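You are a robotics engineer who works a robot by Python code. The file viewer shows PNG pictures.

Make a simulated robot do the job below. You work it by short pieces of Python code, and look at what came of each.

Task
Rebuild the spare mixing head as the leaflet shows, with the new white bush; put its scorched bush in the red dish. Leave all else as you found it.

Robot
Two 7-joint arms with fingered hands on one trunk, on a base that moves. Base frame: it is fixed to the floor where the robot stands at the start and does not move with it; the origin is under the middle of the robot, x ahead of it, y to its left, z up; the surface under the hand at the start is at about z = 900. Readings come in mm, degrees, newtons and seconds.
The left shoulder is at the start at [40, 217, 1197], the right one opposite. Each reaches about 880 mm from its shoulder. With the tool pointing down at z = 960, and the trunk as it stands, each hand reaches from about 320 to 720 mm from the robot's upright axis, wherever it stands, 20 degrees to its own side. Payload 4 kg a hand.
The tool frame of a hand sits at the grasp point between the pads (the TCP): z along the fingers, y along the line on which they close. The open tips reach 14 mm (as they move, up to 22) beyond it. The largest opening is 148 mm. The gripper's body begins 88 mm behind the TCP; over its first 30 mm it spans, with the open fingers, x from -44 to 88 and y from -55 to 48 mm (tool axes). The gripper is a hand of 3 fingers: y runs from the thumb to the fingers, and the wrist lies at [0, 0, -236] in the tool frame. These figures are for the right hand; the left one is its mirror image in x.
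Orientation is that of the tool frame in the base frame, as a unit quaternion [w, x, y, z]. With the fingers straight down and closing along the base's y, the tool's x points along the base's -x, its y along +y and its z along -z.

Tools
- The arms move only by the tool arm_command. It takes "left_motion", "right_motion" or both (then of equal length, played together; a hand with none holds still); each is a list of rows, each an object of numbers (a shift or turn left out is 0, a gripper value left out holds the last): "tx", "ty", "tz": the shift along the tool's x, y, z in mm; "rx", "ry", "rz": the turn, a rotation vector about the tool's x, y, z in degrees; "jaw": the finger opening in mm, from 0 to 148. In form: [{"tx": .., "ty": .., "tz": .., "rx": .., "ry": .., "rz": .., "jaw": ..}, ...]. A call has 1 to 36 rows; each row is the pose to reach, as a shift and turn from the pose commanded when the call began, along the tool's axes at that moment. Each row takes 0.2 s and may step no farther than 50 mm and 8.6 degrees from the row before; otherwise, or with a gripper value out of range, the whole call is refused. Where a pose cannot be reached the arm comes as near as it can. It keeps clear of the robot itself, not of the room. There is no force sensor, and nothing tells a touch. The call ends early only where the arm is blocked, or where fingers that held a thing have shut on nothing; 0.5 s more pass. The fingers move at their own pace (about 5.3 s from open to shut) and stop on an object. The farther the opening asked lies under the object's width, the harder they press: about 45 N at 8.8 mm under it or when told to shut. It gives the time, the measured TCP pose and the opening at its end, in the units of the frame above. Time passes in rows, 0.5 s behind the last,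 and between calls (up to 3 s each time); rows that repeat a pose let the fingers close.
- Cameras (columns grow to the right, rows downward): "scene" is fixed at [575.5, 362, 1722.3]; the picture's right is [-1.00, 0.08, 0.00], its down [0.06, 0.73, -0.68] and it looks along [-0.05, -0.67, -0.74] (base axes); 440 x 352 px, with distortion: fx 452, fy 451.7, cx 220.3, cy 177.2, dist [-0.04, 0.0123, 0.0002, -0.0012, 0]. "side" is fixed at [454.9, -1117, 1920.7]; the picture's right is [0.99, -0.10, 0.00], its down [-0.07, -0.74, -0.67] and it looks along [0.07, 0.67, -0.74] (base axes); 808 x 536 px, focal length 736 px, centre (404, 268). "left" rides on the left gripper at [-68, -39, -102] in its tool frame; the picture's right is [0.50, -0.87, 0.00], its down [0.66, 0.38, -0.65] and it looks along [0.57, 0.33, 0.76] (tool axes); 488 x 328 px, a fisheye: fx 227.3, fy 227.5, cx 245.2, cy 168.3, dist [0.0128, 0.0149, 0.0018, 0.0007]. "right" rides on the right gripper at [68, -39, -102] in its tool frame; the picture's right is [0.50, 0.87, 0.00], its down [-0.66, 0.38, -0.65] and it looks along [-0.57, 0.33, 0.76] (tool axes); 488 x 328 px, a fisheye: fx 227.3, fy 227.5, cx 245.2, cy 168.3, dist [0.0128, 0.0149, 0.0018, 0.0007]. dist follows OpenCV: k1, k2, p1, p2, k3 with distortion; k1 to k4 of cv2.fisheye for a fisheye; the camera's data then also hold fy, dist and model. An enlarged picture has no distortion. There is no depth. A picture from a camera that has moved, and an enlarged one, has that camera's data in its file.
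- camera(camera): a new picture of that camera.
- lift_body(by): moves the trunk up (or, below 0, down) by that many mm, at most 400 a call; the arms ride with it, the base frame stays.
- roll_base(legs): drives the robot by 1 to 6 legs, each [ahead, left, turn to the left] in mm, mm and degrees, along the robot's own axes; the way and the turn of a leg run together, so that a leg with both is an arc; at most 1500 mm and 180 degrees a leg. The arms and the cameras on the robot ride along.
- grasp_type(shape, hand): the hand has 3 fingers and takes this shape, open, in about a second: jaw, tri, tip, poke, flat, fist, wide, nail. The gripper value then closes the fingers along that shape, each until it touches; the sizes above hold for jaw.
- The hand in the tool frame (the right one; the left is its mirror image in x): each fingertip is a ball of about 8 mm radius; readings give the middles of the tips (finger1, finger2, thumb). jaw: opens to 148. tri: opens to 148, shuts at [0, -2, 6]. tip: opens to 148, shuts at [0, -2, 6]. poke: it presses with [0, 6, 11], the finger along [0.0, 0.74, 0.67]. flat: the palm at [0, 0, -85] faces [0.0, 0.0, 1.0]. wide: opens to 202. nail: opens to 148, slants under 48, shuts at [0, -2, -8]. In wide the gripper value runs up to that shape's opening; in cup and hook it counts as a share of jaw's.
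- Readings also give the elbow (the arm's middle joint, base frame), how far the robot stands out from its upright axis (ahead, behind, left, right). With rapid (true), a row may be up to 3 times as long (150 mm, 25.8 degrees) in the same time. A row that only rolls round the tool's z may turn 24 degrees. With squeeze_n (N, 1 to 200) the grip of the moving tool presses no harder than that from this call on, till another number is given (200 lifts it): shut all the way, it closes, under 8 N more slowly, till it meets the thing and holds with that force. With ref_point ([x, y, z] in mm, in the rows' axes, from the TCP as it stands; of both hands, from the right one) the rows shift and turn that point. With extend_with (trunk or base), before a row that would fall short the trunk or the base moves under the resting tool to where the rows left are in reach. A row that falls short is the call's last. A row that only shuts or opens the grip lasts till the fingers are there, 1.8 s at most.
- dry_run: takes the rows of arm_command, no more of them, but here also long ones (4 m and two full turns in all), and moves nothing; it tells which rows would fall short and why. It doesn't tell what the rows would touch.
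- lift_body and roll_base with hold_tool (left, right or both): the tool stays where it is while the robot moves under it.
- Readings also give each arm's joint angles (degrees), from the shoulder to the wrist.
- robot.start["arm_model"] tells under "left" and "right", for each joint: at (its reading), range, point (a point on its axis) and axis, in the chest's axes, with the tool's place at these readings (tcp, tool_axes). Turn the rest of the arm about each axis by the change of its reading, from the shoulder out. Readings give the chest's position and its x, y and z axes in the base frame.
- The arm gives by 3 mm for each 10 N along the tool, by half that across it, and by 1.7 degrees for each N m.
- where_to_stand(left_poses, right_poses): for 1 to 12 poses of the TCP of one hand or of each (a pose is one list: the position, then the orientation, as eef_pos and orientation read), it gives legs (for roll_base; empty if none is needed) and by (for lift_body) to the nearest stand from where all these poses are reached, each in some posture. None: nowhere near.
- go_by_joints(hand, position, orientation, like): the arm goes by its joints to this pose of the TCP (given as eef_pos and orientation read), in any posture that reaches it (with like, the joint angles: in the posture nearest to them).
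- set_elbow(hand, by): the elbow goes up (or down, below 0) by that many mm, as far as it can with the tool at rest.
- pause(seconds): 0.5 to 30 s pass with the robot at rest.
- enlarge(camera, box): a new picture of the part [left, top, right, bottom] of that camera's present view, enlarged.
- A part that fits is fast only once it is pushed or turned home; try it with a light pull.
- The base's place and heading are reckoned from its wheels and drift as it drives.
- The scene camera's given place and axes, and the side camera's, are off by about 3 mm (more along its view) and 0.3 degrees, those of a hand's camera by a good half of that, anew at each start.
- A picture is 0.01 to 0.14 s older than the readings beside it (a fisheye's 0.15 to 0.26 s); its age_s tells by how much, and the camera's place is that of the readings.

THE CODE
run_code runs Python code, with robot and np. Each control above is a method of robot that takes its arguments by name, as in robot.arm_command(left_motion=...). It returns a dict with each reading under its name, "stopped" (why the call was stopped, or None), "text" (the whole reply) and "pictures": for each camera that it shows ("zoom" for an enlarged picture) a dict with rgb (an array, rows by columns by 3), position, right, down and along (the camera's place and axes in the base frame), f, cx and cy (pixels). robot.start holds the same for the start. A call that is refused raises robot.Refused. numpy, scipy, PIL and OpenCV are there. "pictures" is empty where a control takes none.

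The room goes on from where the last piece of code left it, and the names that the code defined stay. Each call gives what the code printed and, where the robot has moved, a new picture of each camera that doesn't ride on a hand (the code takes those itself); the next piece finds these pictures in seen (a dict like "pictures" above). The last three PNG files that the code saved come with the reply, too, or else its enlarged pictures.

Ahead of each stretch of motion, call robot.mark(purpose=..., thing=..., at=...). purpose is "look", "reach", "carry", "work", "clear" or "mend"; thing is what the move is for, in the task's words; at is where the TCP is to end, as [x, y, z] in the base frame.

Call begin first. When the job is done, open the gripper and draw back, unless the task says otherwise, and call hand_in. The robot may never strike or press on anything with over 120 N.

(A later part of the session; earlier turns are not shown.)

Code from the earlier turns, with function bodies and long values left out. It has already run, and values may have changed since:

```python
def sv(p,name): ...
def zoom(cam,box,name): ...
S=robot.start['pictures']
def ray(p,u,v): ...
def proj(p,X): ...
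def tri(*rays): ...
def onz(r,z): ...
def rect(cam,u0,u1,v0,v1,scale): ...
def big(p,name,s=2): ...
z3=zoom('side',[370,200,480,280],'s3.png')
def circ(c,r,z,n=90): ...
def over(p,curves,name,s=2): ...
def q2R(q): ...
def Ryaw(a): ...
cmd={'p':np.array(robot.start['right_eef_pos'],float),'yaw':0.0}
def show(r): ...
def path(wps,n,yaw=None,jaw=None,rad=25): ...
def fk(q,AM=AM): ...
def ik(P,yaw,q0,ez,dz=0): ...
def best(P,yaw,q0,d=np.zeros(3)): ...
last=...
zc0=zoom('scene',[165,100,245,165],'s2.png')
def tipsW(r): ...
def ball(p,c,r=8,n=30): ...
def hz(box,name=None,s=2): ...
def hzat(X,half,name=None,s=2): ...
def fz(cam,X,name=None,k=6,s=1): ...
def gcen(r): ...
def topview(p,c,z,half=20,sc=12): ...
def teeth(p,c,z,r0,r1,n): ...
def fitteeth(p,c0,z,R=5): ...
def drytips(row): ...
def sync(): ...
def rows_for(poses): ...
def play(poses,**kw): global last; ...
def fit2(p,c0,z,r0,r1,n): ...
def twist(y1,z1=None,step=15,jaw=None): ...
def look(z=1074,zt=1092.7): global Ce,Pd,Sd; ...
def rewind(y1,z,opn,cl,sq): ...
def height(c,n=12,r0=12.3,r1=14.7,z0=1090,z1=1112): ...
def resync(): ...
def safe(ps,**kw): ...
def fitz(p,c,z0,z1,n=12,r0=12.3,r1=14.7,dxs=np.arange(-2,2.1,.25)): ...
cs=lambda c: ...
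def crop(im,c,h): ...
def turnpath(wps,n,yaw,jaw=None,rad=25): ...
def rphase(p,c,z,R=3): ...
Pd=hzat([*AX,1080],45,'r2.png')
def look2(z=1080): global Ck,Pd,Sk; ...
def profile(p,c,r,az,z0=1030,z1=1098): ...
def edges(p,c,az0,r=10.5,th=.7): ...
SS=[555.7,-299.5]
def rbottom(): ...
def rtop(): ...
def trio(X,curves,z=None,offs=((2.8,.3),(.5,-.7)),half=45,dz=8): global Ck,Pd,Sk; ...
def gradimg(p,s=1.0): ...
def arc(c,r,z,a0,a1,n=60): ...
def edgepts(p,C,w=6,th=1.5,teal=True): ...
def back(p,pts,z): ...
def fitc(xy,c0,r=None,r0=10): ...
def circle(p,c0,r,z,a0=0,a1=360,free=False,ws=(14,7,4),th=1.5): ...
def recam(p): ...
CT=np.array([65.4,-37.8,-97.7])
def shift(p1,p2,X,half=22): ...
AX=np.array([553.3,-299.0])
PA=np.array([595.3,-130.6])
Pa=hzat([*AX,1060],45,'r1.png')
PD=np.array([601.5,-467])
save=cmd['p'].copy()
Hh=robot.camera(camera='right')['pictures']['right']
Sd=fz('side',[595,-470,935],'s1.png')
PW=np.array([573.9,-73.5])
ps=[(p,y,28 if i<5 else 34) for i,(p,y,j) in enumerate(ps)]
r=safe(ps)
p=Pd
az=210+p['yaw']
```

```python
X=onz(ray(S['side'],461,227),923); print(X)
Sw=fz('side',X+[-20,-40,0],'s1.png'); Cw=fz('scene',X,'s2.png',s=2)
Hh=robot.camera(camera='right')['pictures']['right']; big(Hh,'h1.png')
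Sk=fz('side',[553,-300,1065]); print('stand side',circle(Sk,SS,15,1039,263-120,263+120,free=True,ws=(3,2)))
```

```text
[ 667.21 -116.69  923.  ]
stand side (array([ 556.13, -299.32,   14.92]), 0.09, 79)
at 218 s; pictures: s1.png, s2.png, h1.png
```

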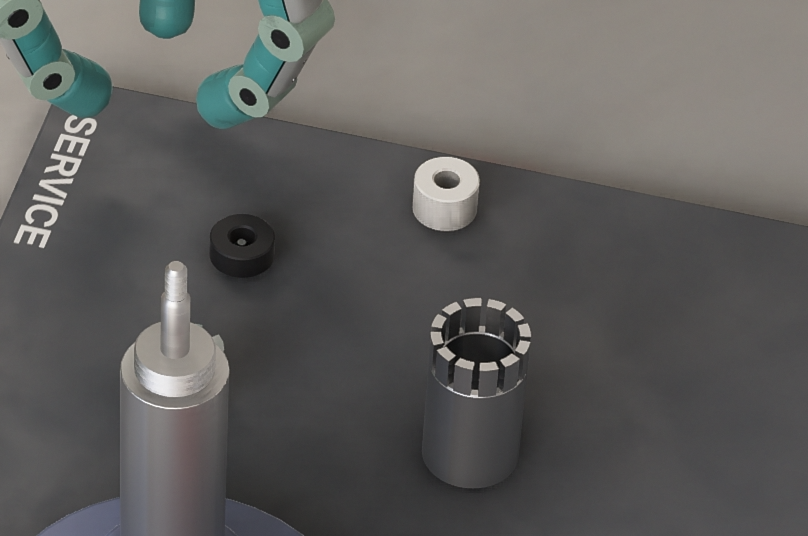

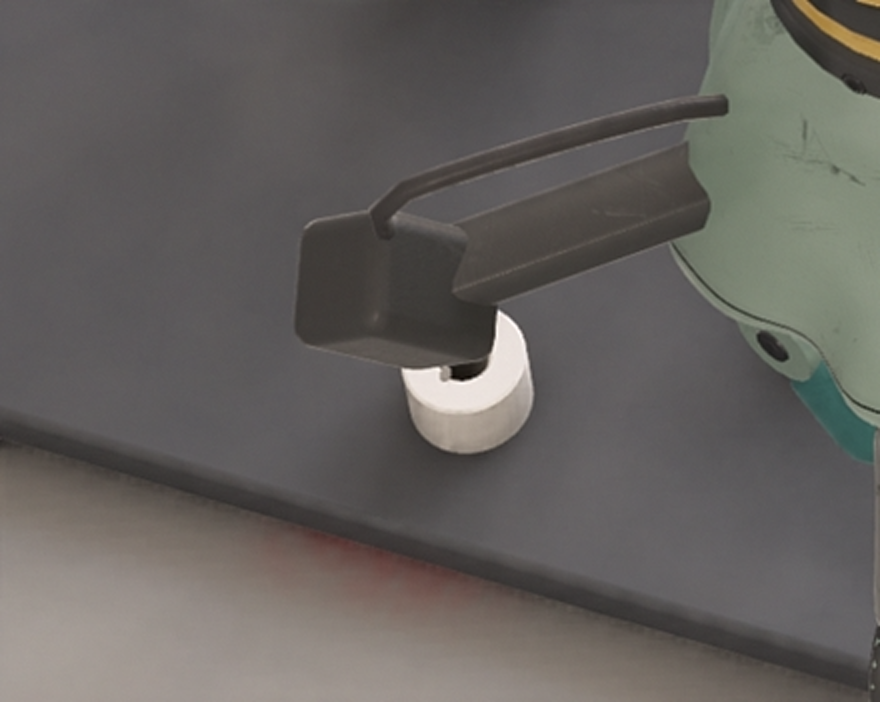

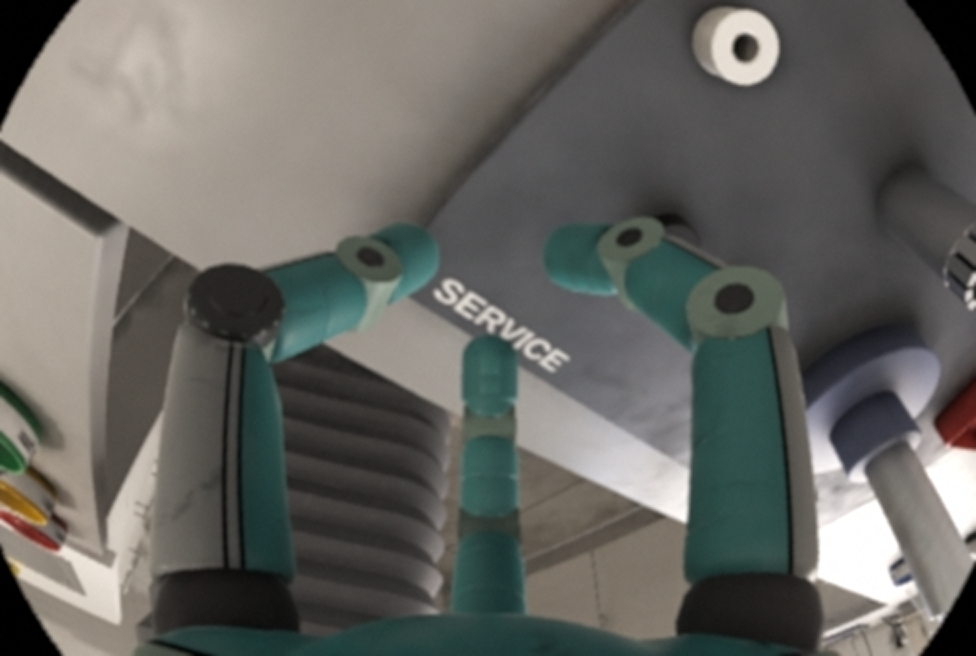

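```python
X=onz(ray(Sw,446.5,179.5),923); print(X, onz(ray(z3,319,101.5),923))
p=dict(Hh); R=Ryaw(cmd['yaw']); p['position']=np.array(last['right_eef_pos'])+R@CT; print(onz(ray(p,745/2,47/2),923.5))
PW=X[:2]-[2.6,0.8]
robot.mark(purpose='reach',thing='new white bush',at=[*PW,927])
print(robot.dry_run(right_motion=rows_for([([*PW,948],168,None),([*PW,926],168,None)]))['text'])
r=safe(path([[*(PW+[-20,9]),954],[*PW,946]],7,jaw=34,rad=20)); gcen(r)
trio([*PW,925],[circ(PW,10.5,924),circ(PW,4.4,924,30)],dz=4)
p=Pd; az=210+p['yaw']; print('bush',circle(p,PW,10.5,923.6,az+100,az+260,free=True,ws=(20,8,4)))
```

```text
[ 666.45 -117.02  923.  ] [577.25 -74.25 923.  ]
[ 663.12 -116.68  923.5 ]
every row is in reach
right fingertips at the last pose, as now bent (base frame): [[683.0, -135.0, 920.0], [640.0, -126.0, 920.0], [669.0, -94.0, 920.0]]
t 220.9 stopped None | cmd [ 663.85 -117.82  946.  ] 168.0 | pos [663.2, -118.3, 946.1] rot err [-0.2   0.25 -0.29] | w 33.4 tips [[22.1, 12.5, 5.9], [-21.9, 14.1, 6.0], [0.5, -25.1, 5.0]] | j [96.0, 6.2, -114.5, 39.0, -96.7, 96.1, -77.4] chest [6.1, 0.2, 1195.6]
grip centre (tool) [-0.37  0.4 ] dia 35.04 z 5.63
bush (array([ 663.78, -115.47,   10.5 ]), 0.02, 90)
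at 221 s; pictures: scene, side, r2.png, t1.png
```

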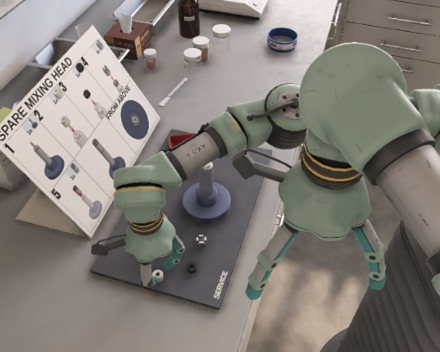

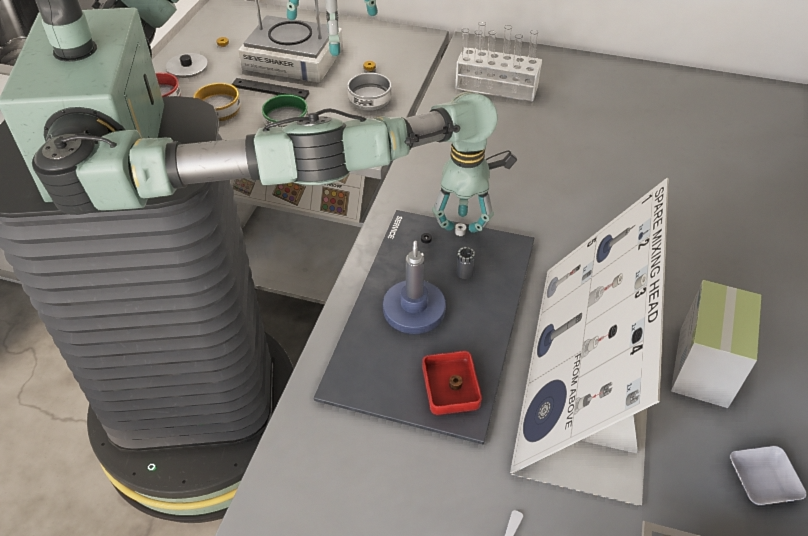

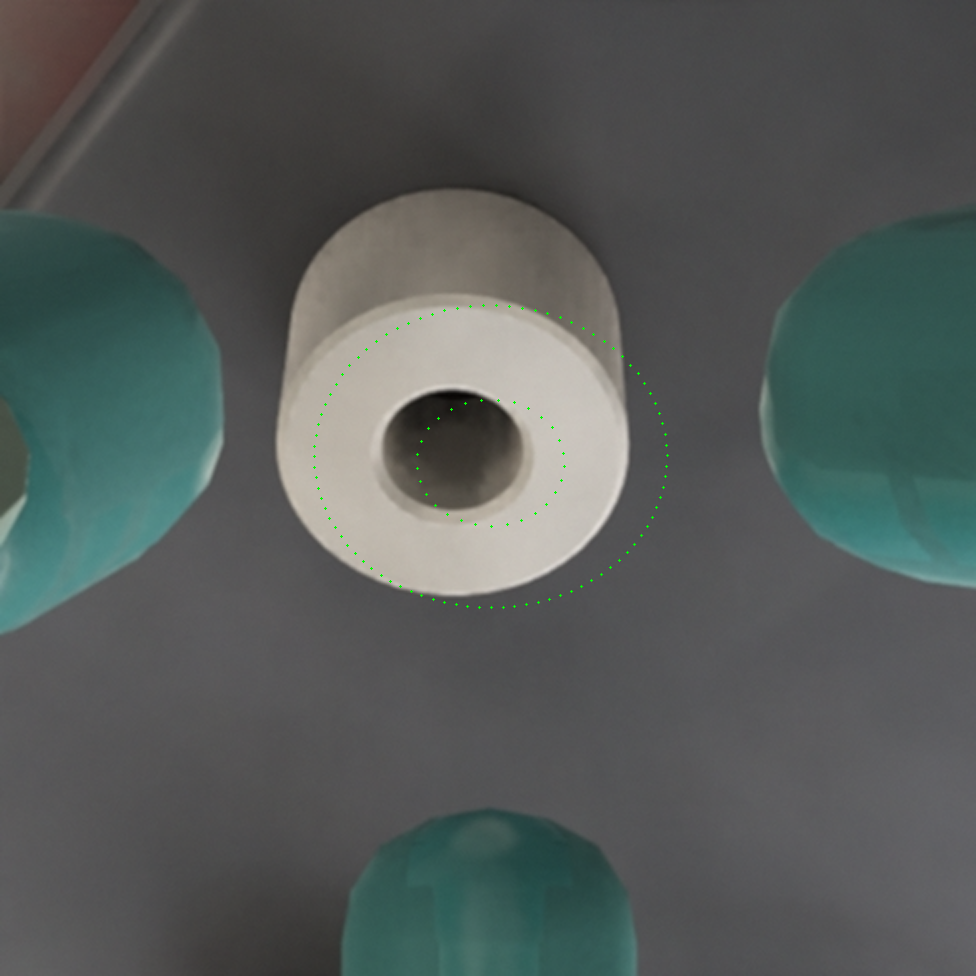

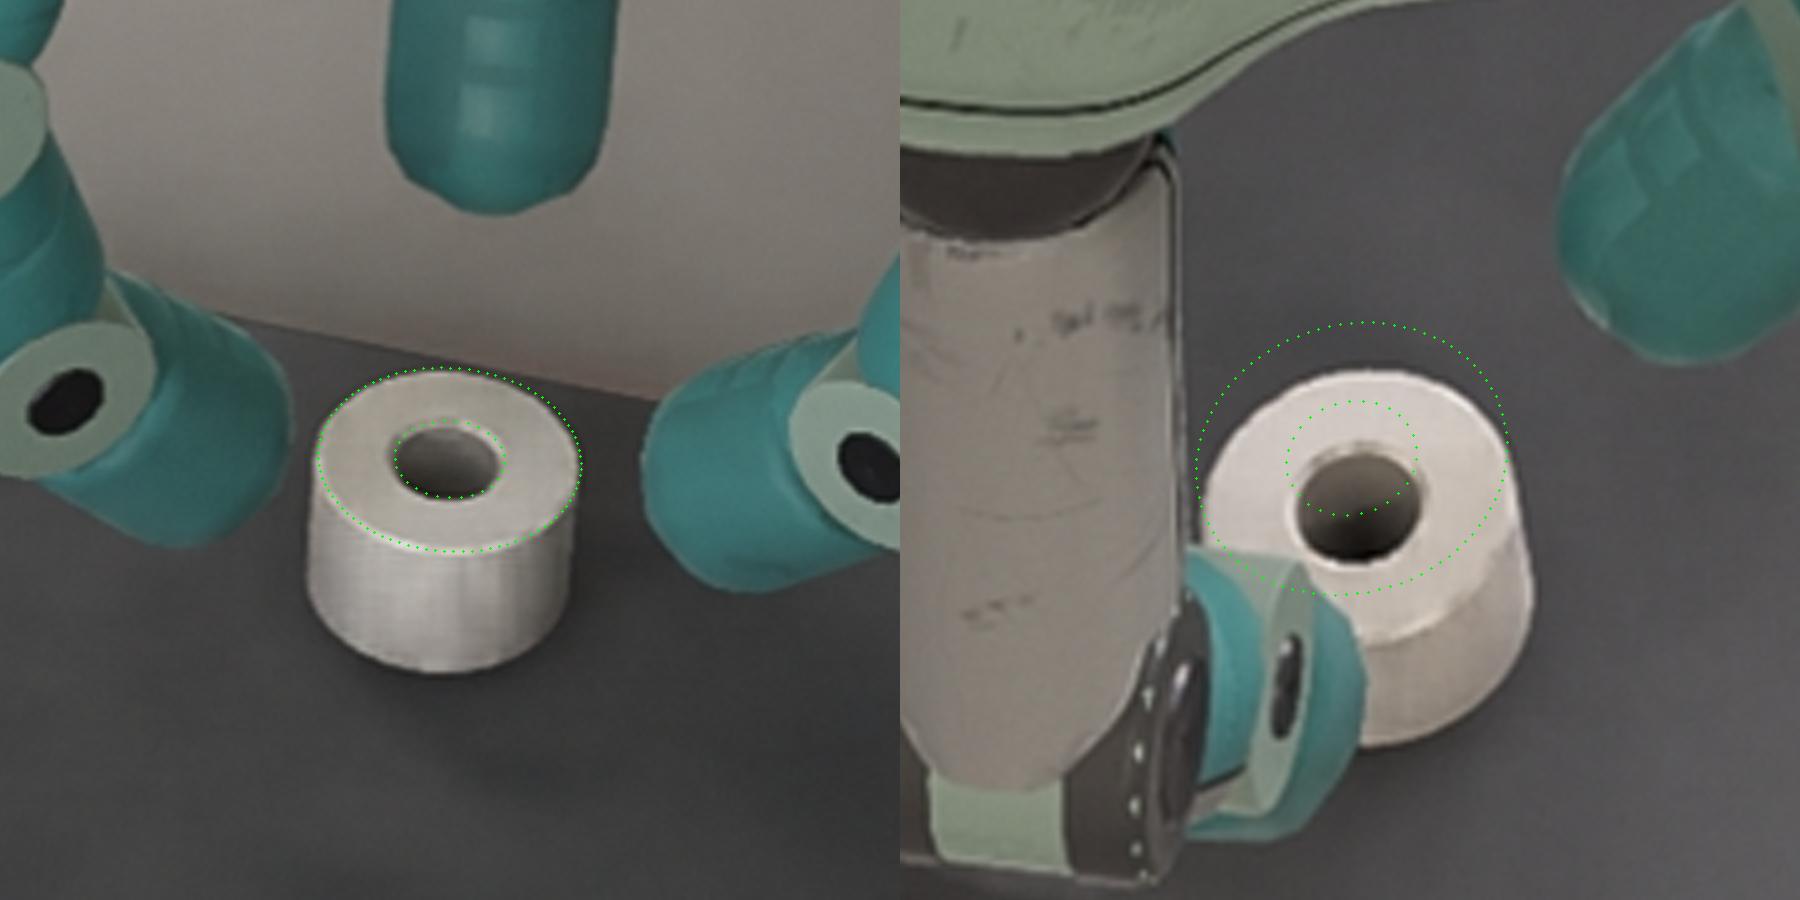

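```python
PW=np.array([663.6,-115.8])
r=play(path([[*PW,940],[*PW,926.5]],5,jaw=30,rad=4)); 
Pa=hzat([*PW,920],45,'r1.png'); az=210+cmd['yaw']
c=circle(Pa,PW,10.5,923.6,az+100,az+260,free=True,ws=(20,8,4)); print(c)
assert np.linalg.norm(c[0][:2]-PW)<2.5
r=play([([*PW,926.5],168,12)]*2,squeeze_n=7); gcen(r)
trio([*PW,920],[circ(PW,10.5,924),circ(PW,4.4,924,30)],dz=0)
```

```text
t 222.2 stopped None | cmd [ 663.6 -115.8  926.5] 168.0 | pos [664.0, -116.1, 927.4] rot err [-0.2   0.25 -0.29] | w 28.8 tips [[20.8, 10.5, 6.2], [-18.9, 12.0, 5.3], [0.2, -23.0, 6.2]] | j [94.1, 5.9, -114.3, 38.6, -96.9, 94.2, -76.4] chest [6.1, 0.3, 1195.6]
(array([ 664.84, -115.62,   10.36]), 0.02, 74)
t 223.3 stopped None | cmd [ 663.6 -115.8  926.5] 168.0 | pos [664.0, -116.4, 927.2] rot err [-0.2   0.25 -0.29] | w 17.4 tips [[15.4, 8.7, 5.0], [-13.4, 8.4, 5.5], [-0.3, -15.8, 5.4]] | j [94.1, 6.0, -114.3, 38.7, -96.9, 94.2, -76.4] chest [6.1, 0.2, 1195.6]
grip centre (tool) [1.08 0.59] dia 16.9 z 5.3
at 223 s; pictures: scene, side, r1.png, r2.png, t1.png
```

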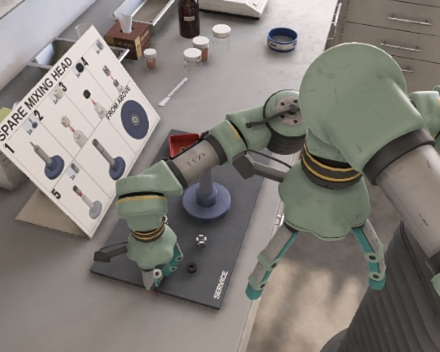

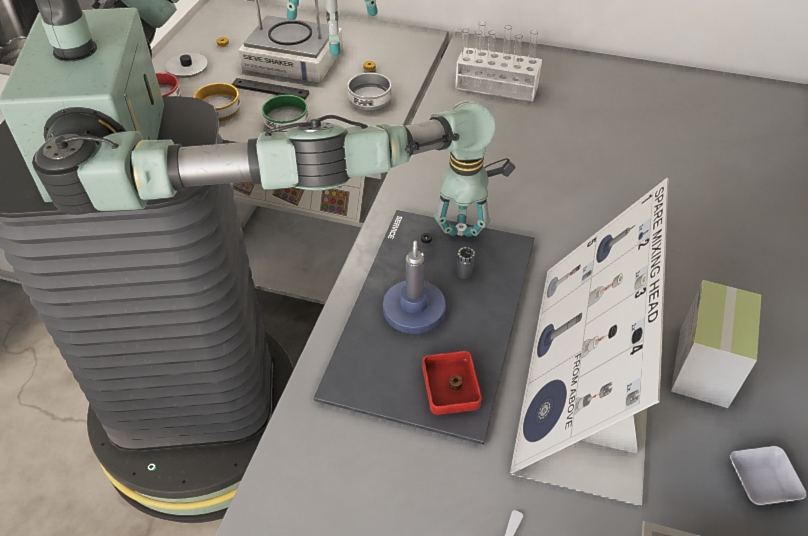

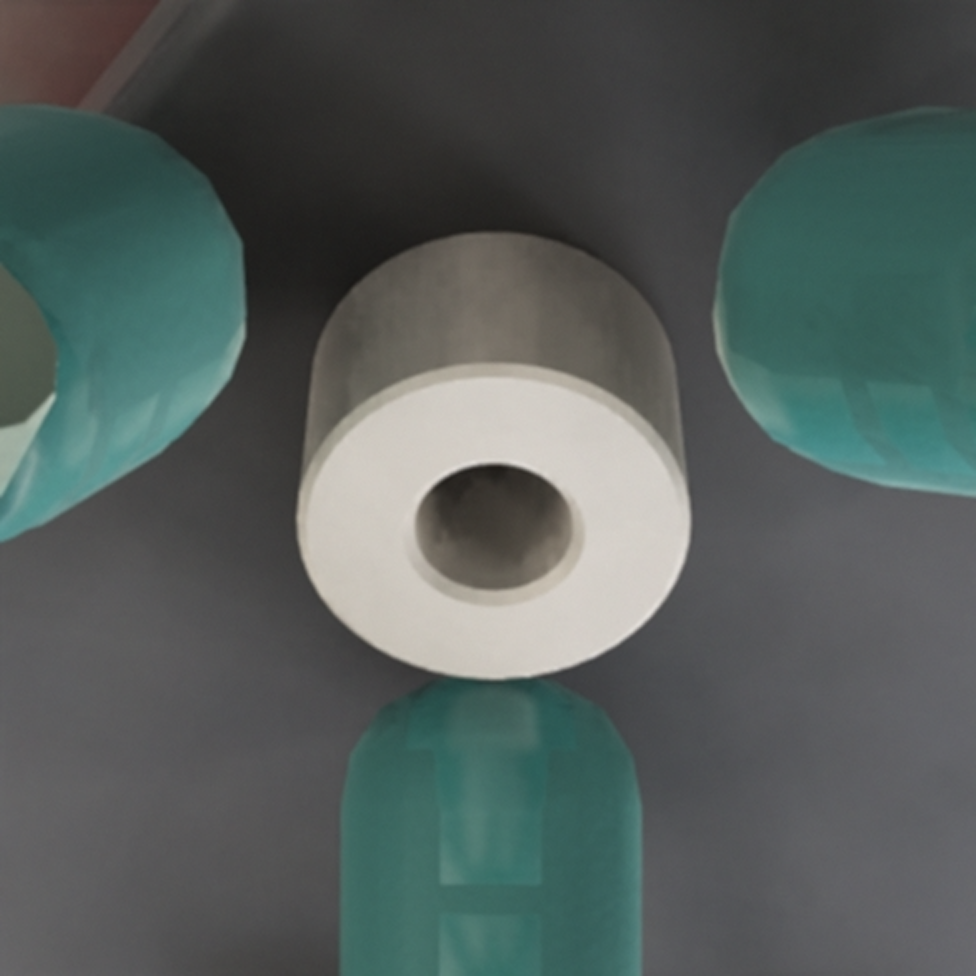

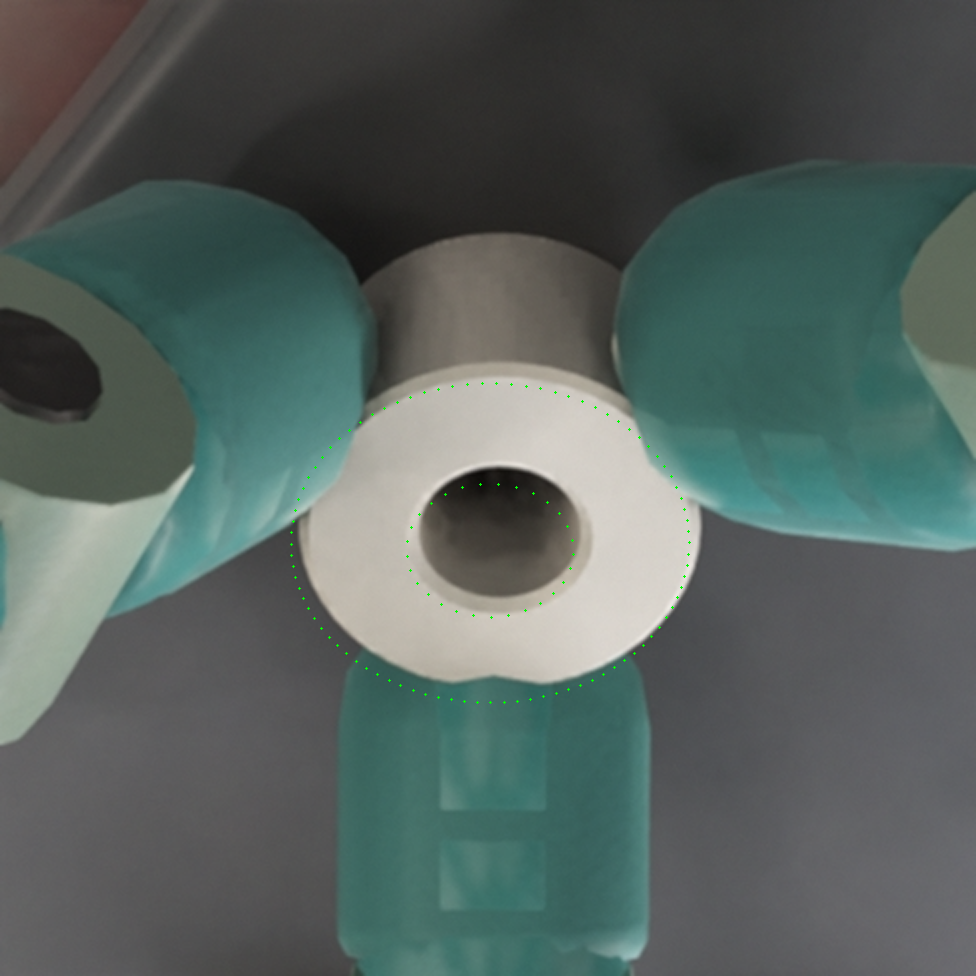

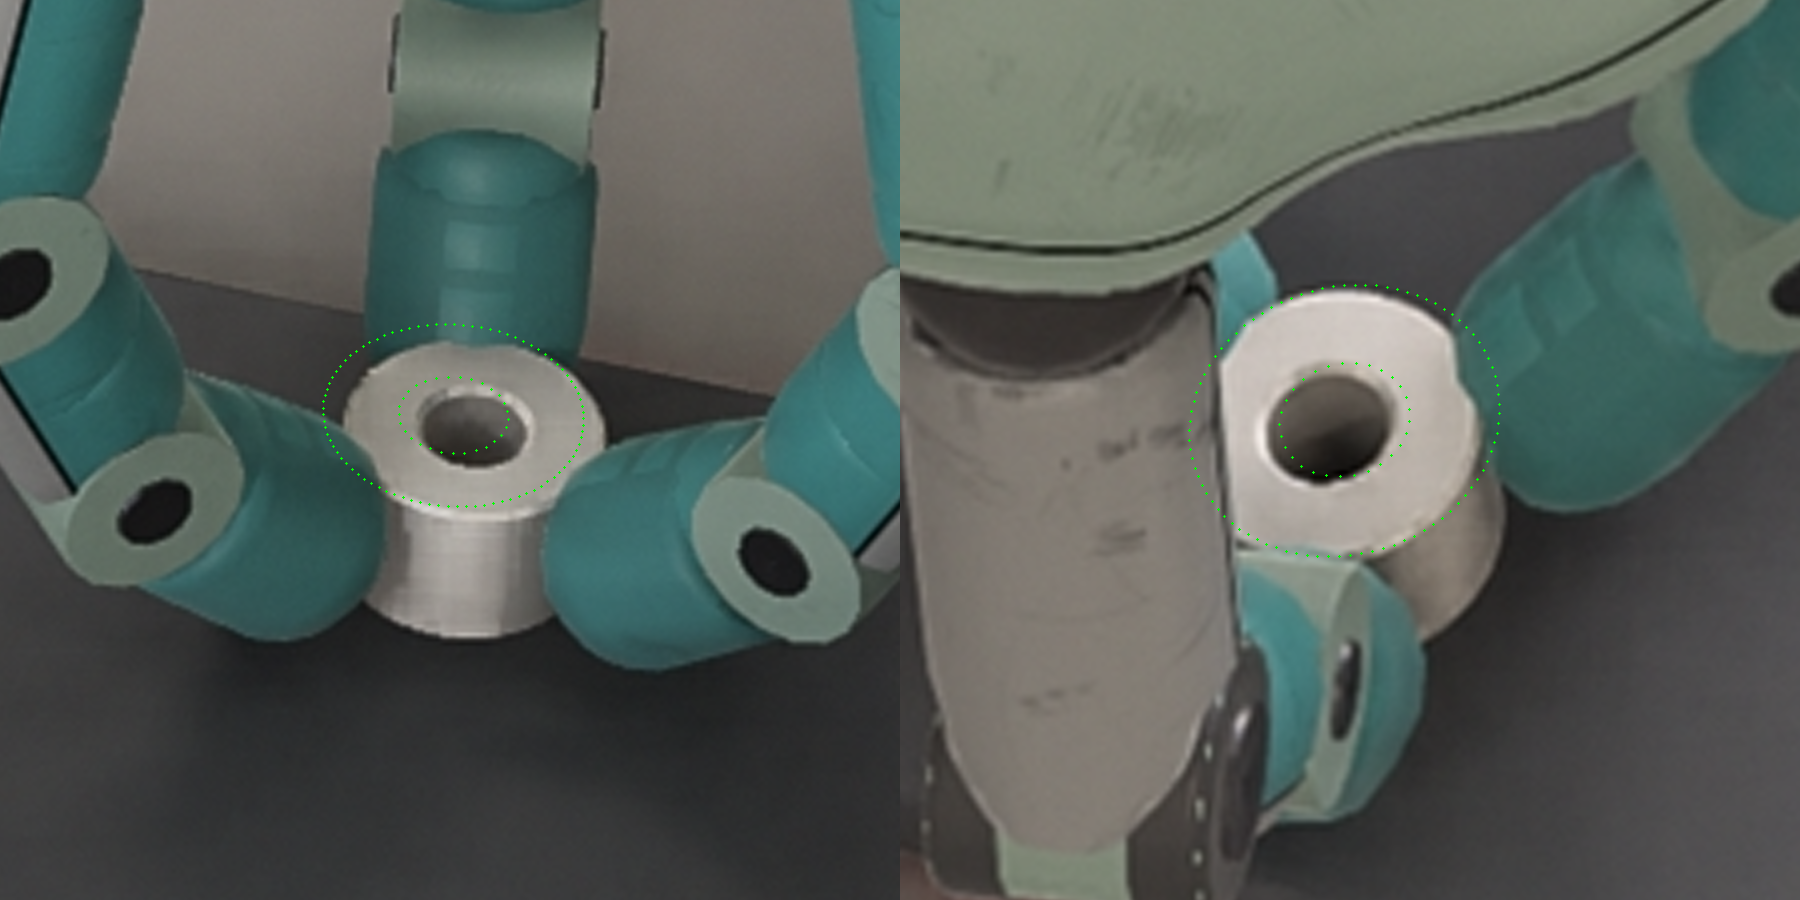

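```python
robot.mark(purpose='carry',thing='new white bush: slide it onto the shaft (step 2)',at=[*AX,1064])
ps=path([[*PW,1030],[590,-238,1122],[*AX,1122],[*AX,1108]],18,rad=50)+[([*AX,z],168,None) for z in (1105,1102.5)]
r=safe(ps); gcen(r)
def align(db,h,rb,rout=10.5):
    """db: part bottom under TCP, h: height to bore mouth, rb: bore radius"""
    T=cmd['p']; zb=T[2]-db; az=210+cmd['yaw']
    trio([*AX,1078],[circ(AX,rout,zb),circ(AX,rb,zb+h,30),circ(AX,15,1038.7)],dz=zb-1078,half=48)
    out={}
    for nm,a in (('shoulder',(Pd,AX,15,1038.5,az-100,az+100)),('bottom',(Pd,T,rout,zb,az-30,az+30)),('bore',(Pd,T,rb,zb+h,az-70,az+70))):
        try: out[nm]=circle(*a,th=.5); print('hand',nm,out[nm])
        except Exception as e: print(nm,'failed')
    for nm,a in (('shoulder',(Sk,SS,15,1039,263-110,263+110)),('bottom',(Sk,T[:2]+[2.8,-.3],rout,zb,263-45,263+40)),('bore',(Sk,T[:2]+[2.8,-.3],rb,zb+h,0,360))):
        try: print('side',nm,circle(*a,ws=(5,3,2),th=.5))
        except Exception as e: print(nm,'failed')
    return out
o=align(17.3,14.0,4.25)
```

```text
t 228.5 stopped None | cmd [ 553.3 -299.  1102.5] 168.0 | pos [554.5, -297.7, 1102.7] rot err [-0.2   0.25 -0.29] | w 17.4 tips [[14.9, 7.9, 5.1], [-13.7, 7.8, 6.8], [-0.3, -15.8, 5.4]] | j [121.6, 39.5, -118.6, 79.8, -99.1, 106.2, -77.7] chest [6.2, -1.6, 1194.9]
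grip centre (tool) [0.63 0.33] dia 16.31 z 5.77
hand shoulder (array([ 553.61, -299.16]), 0.05, 64)
hand bottom (array([ 553.2 , -299.48]), 0.03, 90)
hand bore (array([ 553.43, -299.21]), 0.02, 90)
side shoulder (array([ 556.13, -299.34]), 0.13, 81)
side bottom (array([ 556.89, -297.69]), 0.06, 81)
side bore (array([ 556.7 , -298.58]), 0.09, 90)
at 228 s; pictures: scene, side, r2.png, t1.png
```

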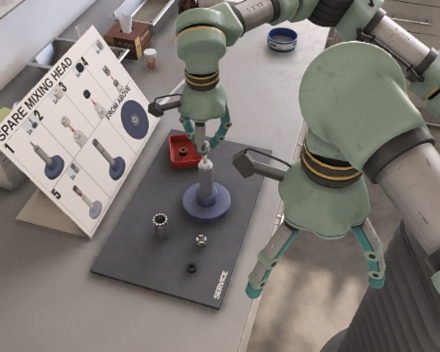

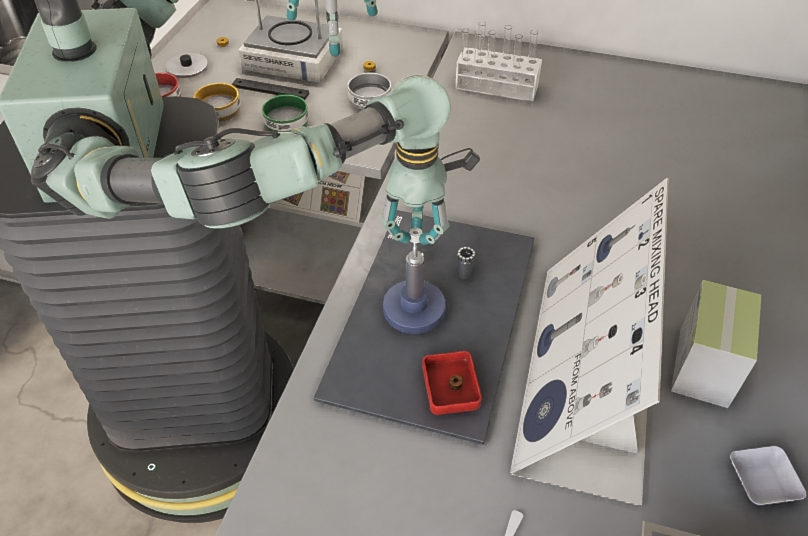

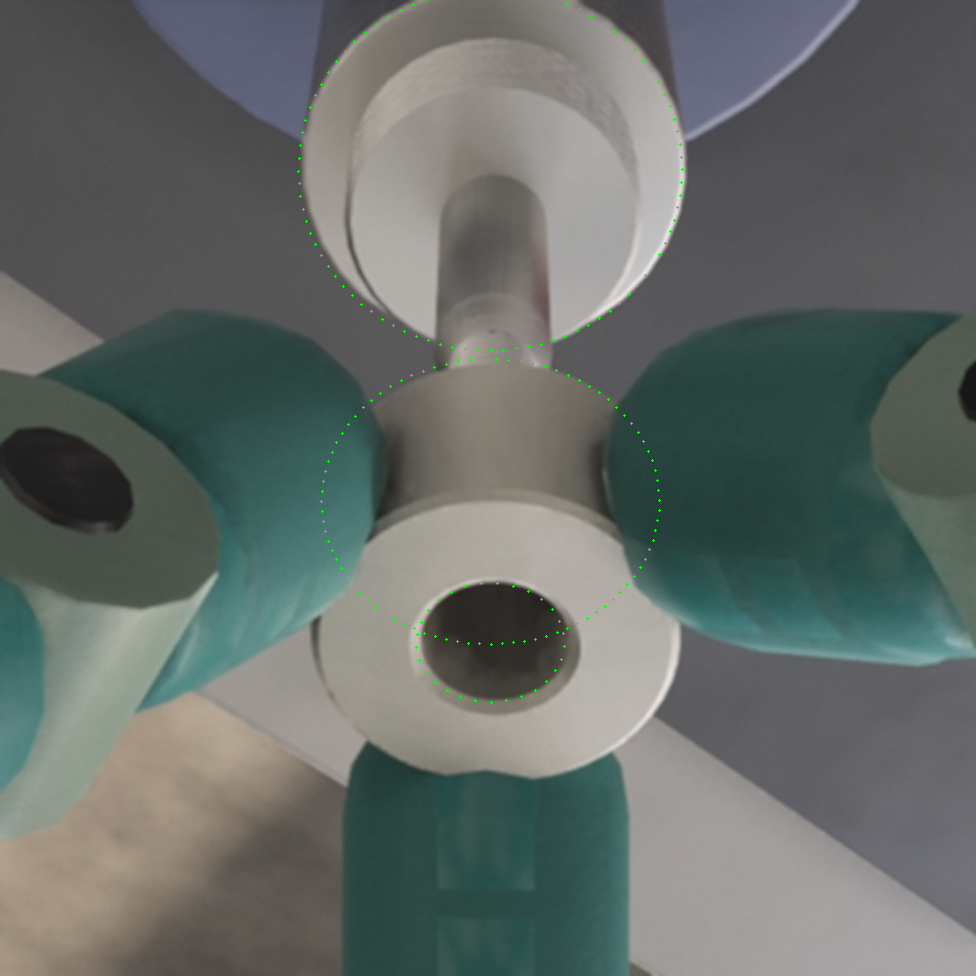

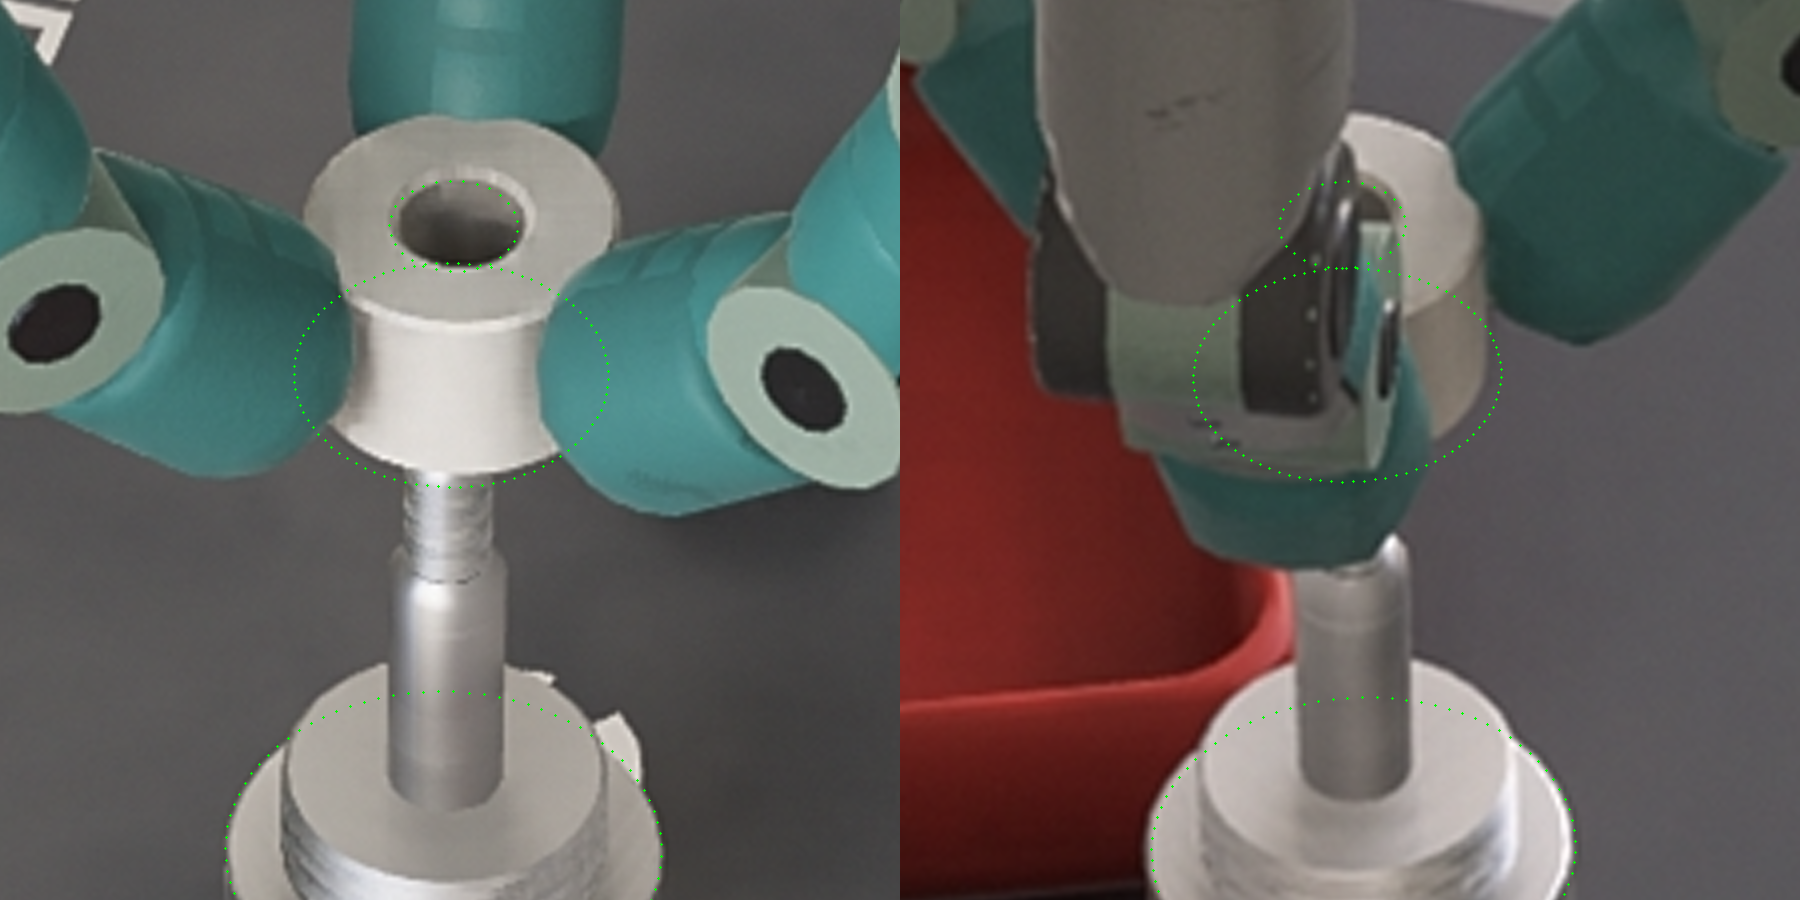

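```python
A2=AX+[-.6,0]
r=play(path([[*A2,1098],[*A2,1080]],8,rad=3)); gcen(r)
o=align(17.3,14.0,4.25)
```

```text
t 230.3 stopped None | cmd [ 552.7 -299.  1080. ] 168.0 | pos [552.5, -299.6, 1080.1] rot err [-0.2   0.25 -0.29] | w 17.4 tips [[14.9, 7.9, 5.1], [-13.7, 7.8, 6.8], [-0.3, -15.8, 5.4]] | j [119.4, 40.5, -118.1, 81.8, -99.7, 103.5, -75.2] chest [6.1, -1.7, 1194.9]
grip centre (tool) [0.63 0.33] dia 16.31 z 5.77
hand shoulder (array([ 554.09, -299.17]), 0.06, 89)
hand bottom (array([ 552.58, -299.51]), 0.03, 90)
hand bore (array([ 552.86, -299.25]), 0.03, 90)
side shoulder (array([ 556.17, -299.27]), 0.15, 90)
side bottom (array([ 556.1, -297.6]), 0.07, 88)
side bore (array([ 555.84, -298.53]), 0.07, 78)
at 230 s; pictures: scene, side, r2.png, t1.png
```

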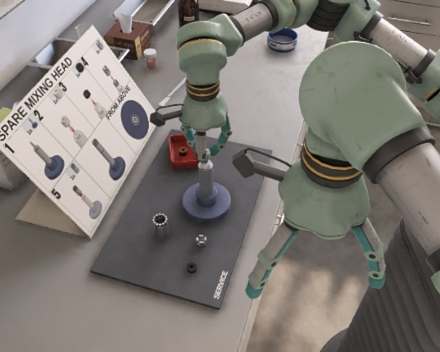

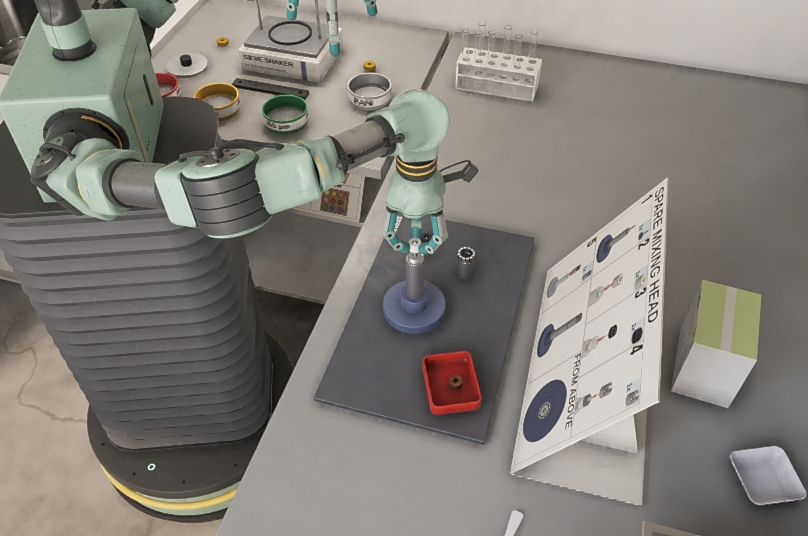

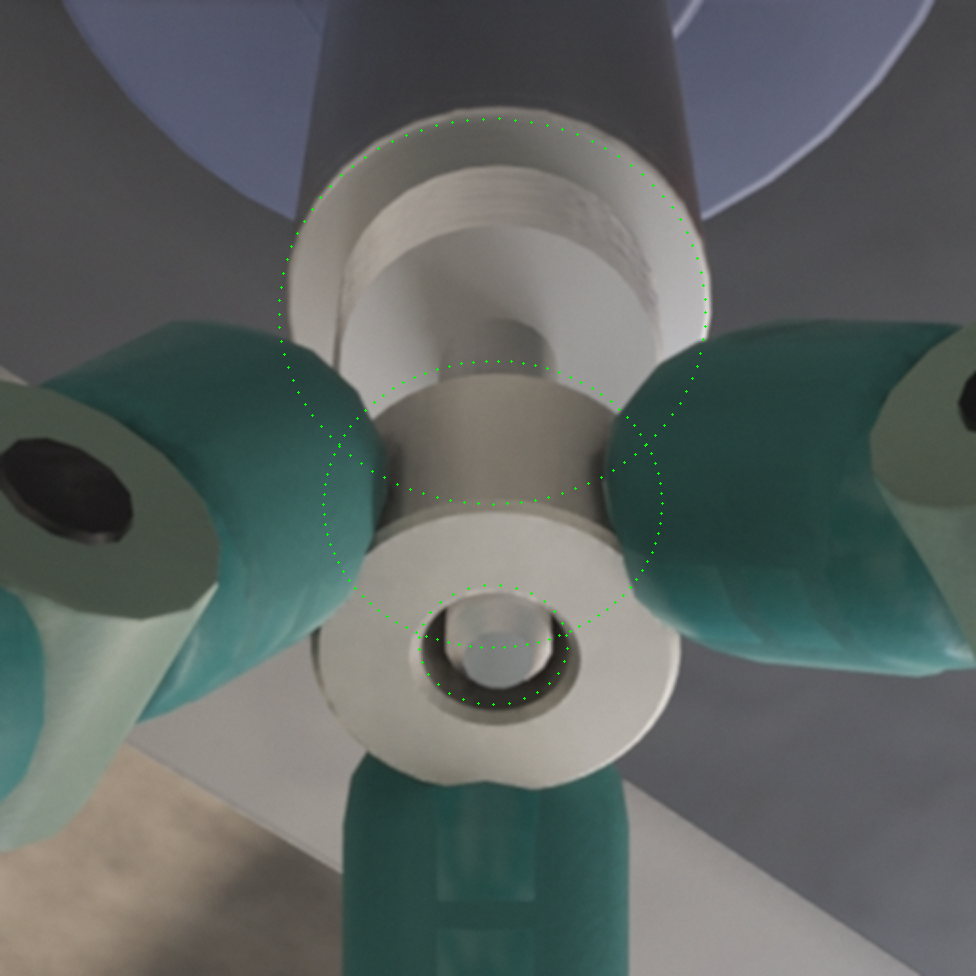

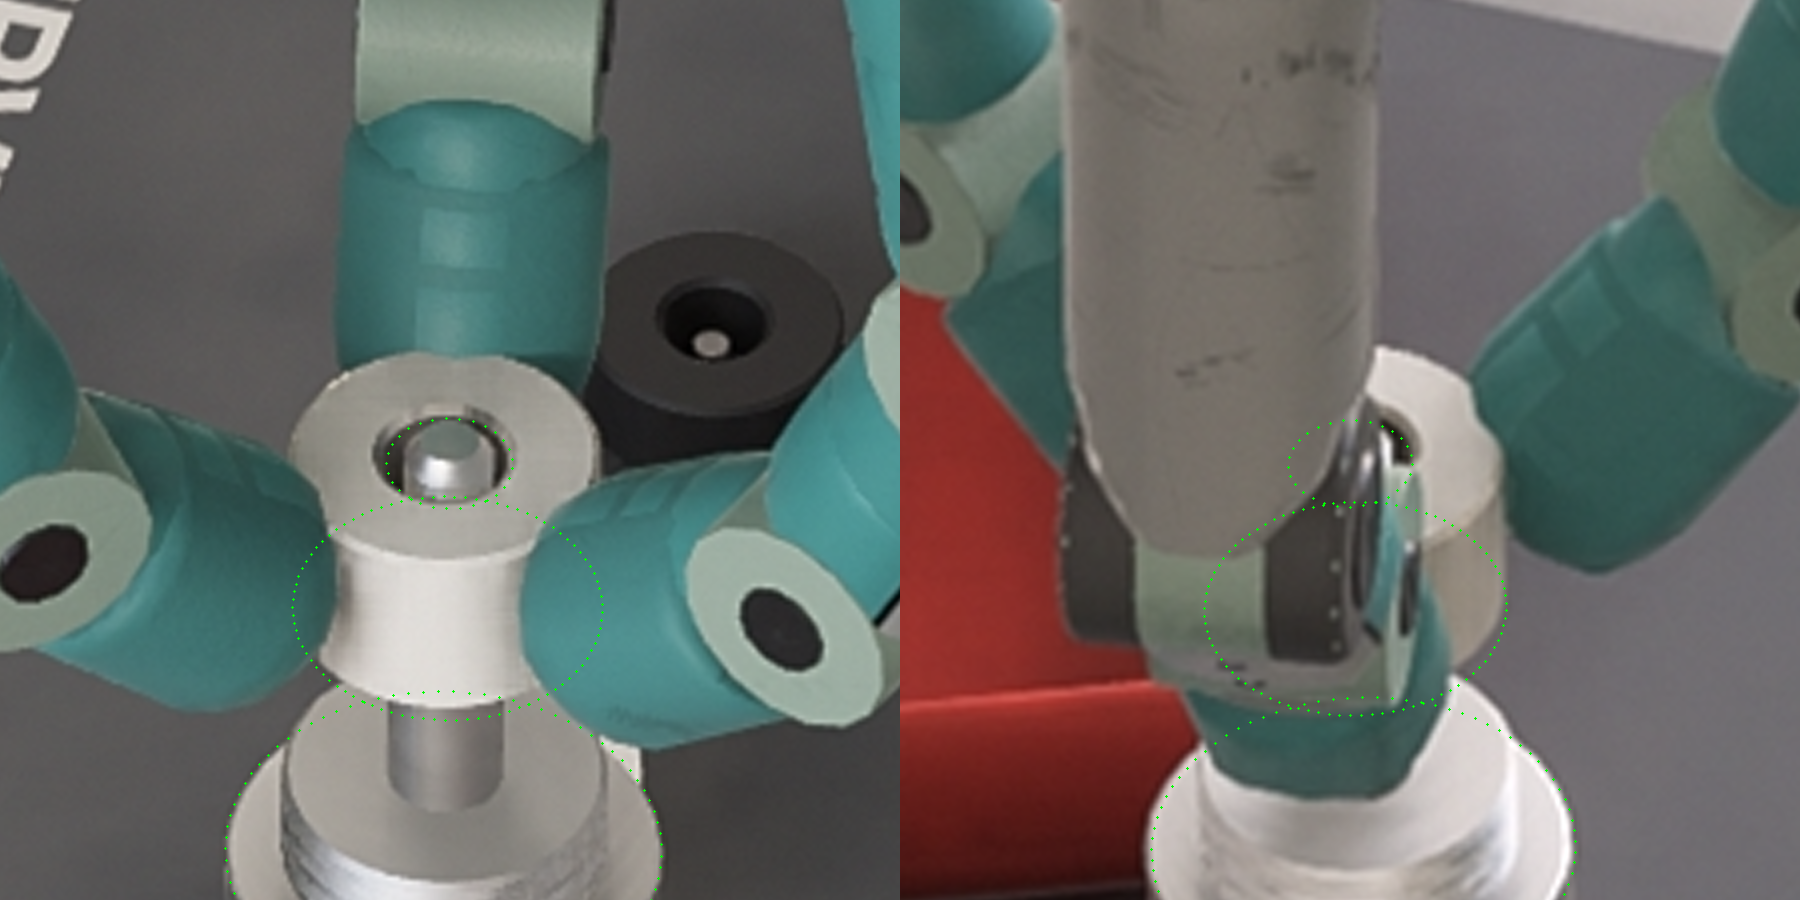

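```python
A2=AX+[-.3,0]
r=play(path([[*A2,1061.3]],6)); gcen(r)
Sk=fz('side',[553,-300,1065]); print(edges(Sk,SS,263,th=3))
robot.mark(purpose='clear',thing='new white bush',at=[*A2,1063])
r=play([([*A2,1062.8],168,32)]*2); gcen(r)
trio([*AX,1060],[circ(AX,15,1038.7)],dz=0); print(edges(Sk,SS,263,th=3))
Sx=fz('side',[*PA,915],'s1.png'); print('seal',circle(Sx,PA+[2.8,-1],10.5,910,263-70,263+70,ws=(4,3,2),th=.5))
```

```text
t 231.6 stopped None | cmd [ 553.  -299.  1061.3] 168.0 | pos [552.6, -299.4, 1063.4] rot err [-0.09  0.24 -0.29] | w 17.5 tips [[14.9, 7.9, 5.1], [-12.9, 8.5, 6.1], [-0.3, -15.8, 5.4]] | j [117.5, 41.1, -117.8, 82.8, -100.2, 101.6, -73.6] chest [5.8, -1.6, 1194.9]
grip centre (tool) [0.83 0.2 ] dia 16.08 z 5.53
[(1034.3, 135), (1035.1, -158), (1039.4, 146), (1047.4, -49), (1048.2, 65), (1062.3, -75), (1076.7, -45), (1088.7, -57)]
t 232.6 stopped None | cmd [ 553.  -299.  1062.8] 168.0 | pos [553.6, -298.5, 1062.7] rot err [-0.2   0.25 -0.17] | w 31.2 tips [[20.3, 12.3, 5.0], [-21.2, 12.6, 6.2], [0.3, -24.7, 6.4]] | j [117.5, 41.0, -117.9, 82.8, -100.2, 101.5, -73.6] chest [6.1, -1.7, 1194.9]
grip centre (tool) [-0.54 -0.34] dia 32.75 z 5.87
[(1034.3, 86), (1035.1, -100), (1039.4, 120), (1047.4, -54), (1048.3, 70), (1062.3, -68), (1076.8, -30), (1088.6, -52)]
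seal (array([ 598.13, -131.47]), 0.06, 76)
at 233 s; pictures: scene, side, r2.png, t1.png, s1.png
```

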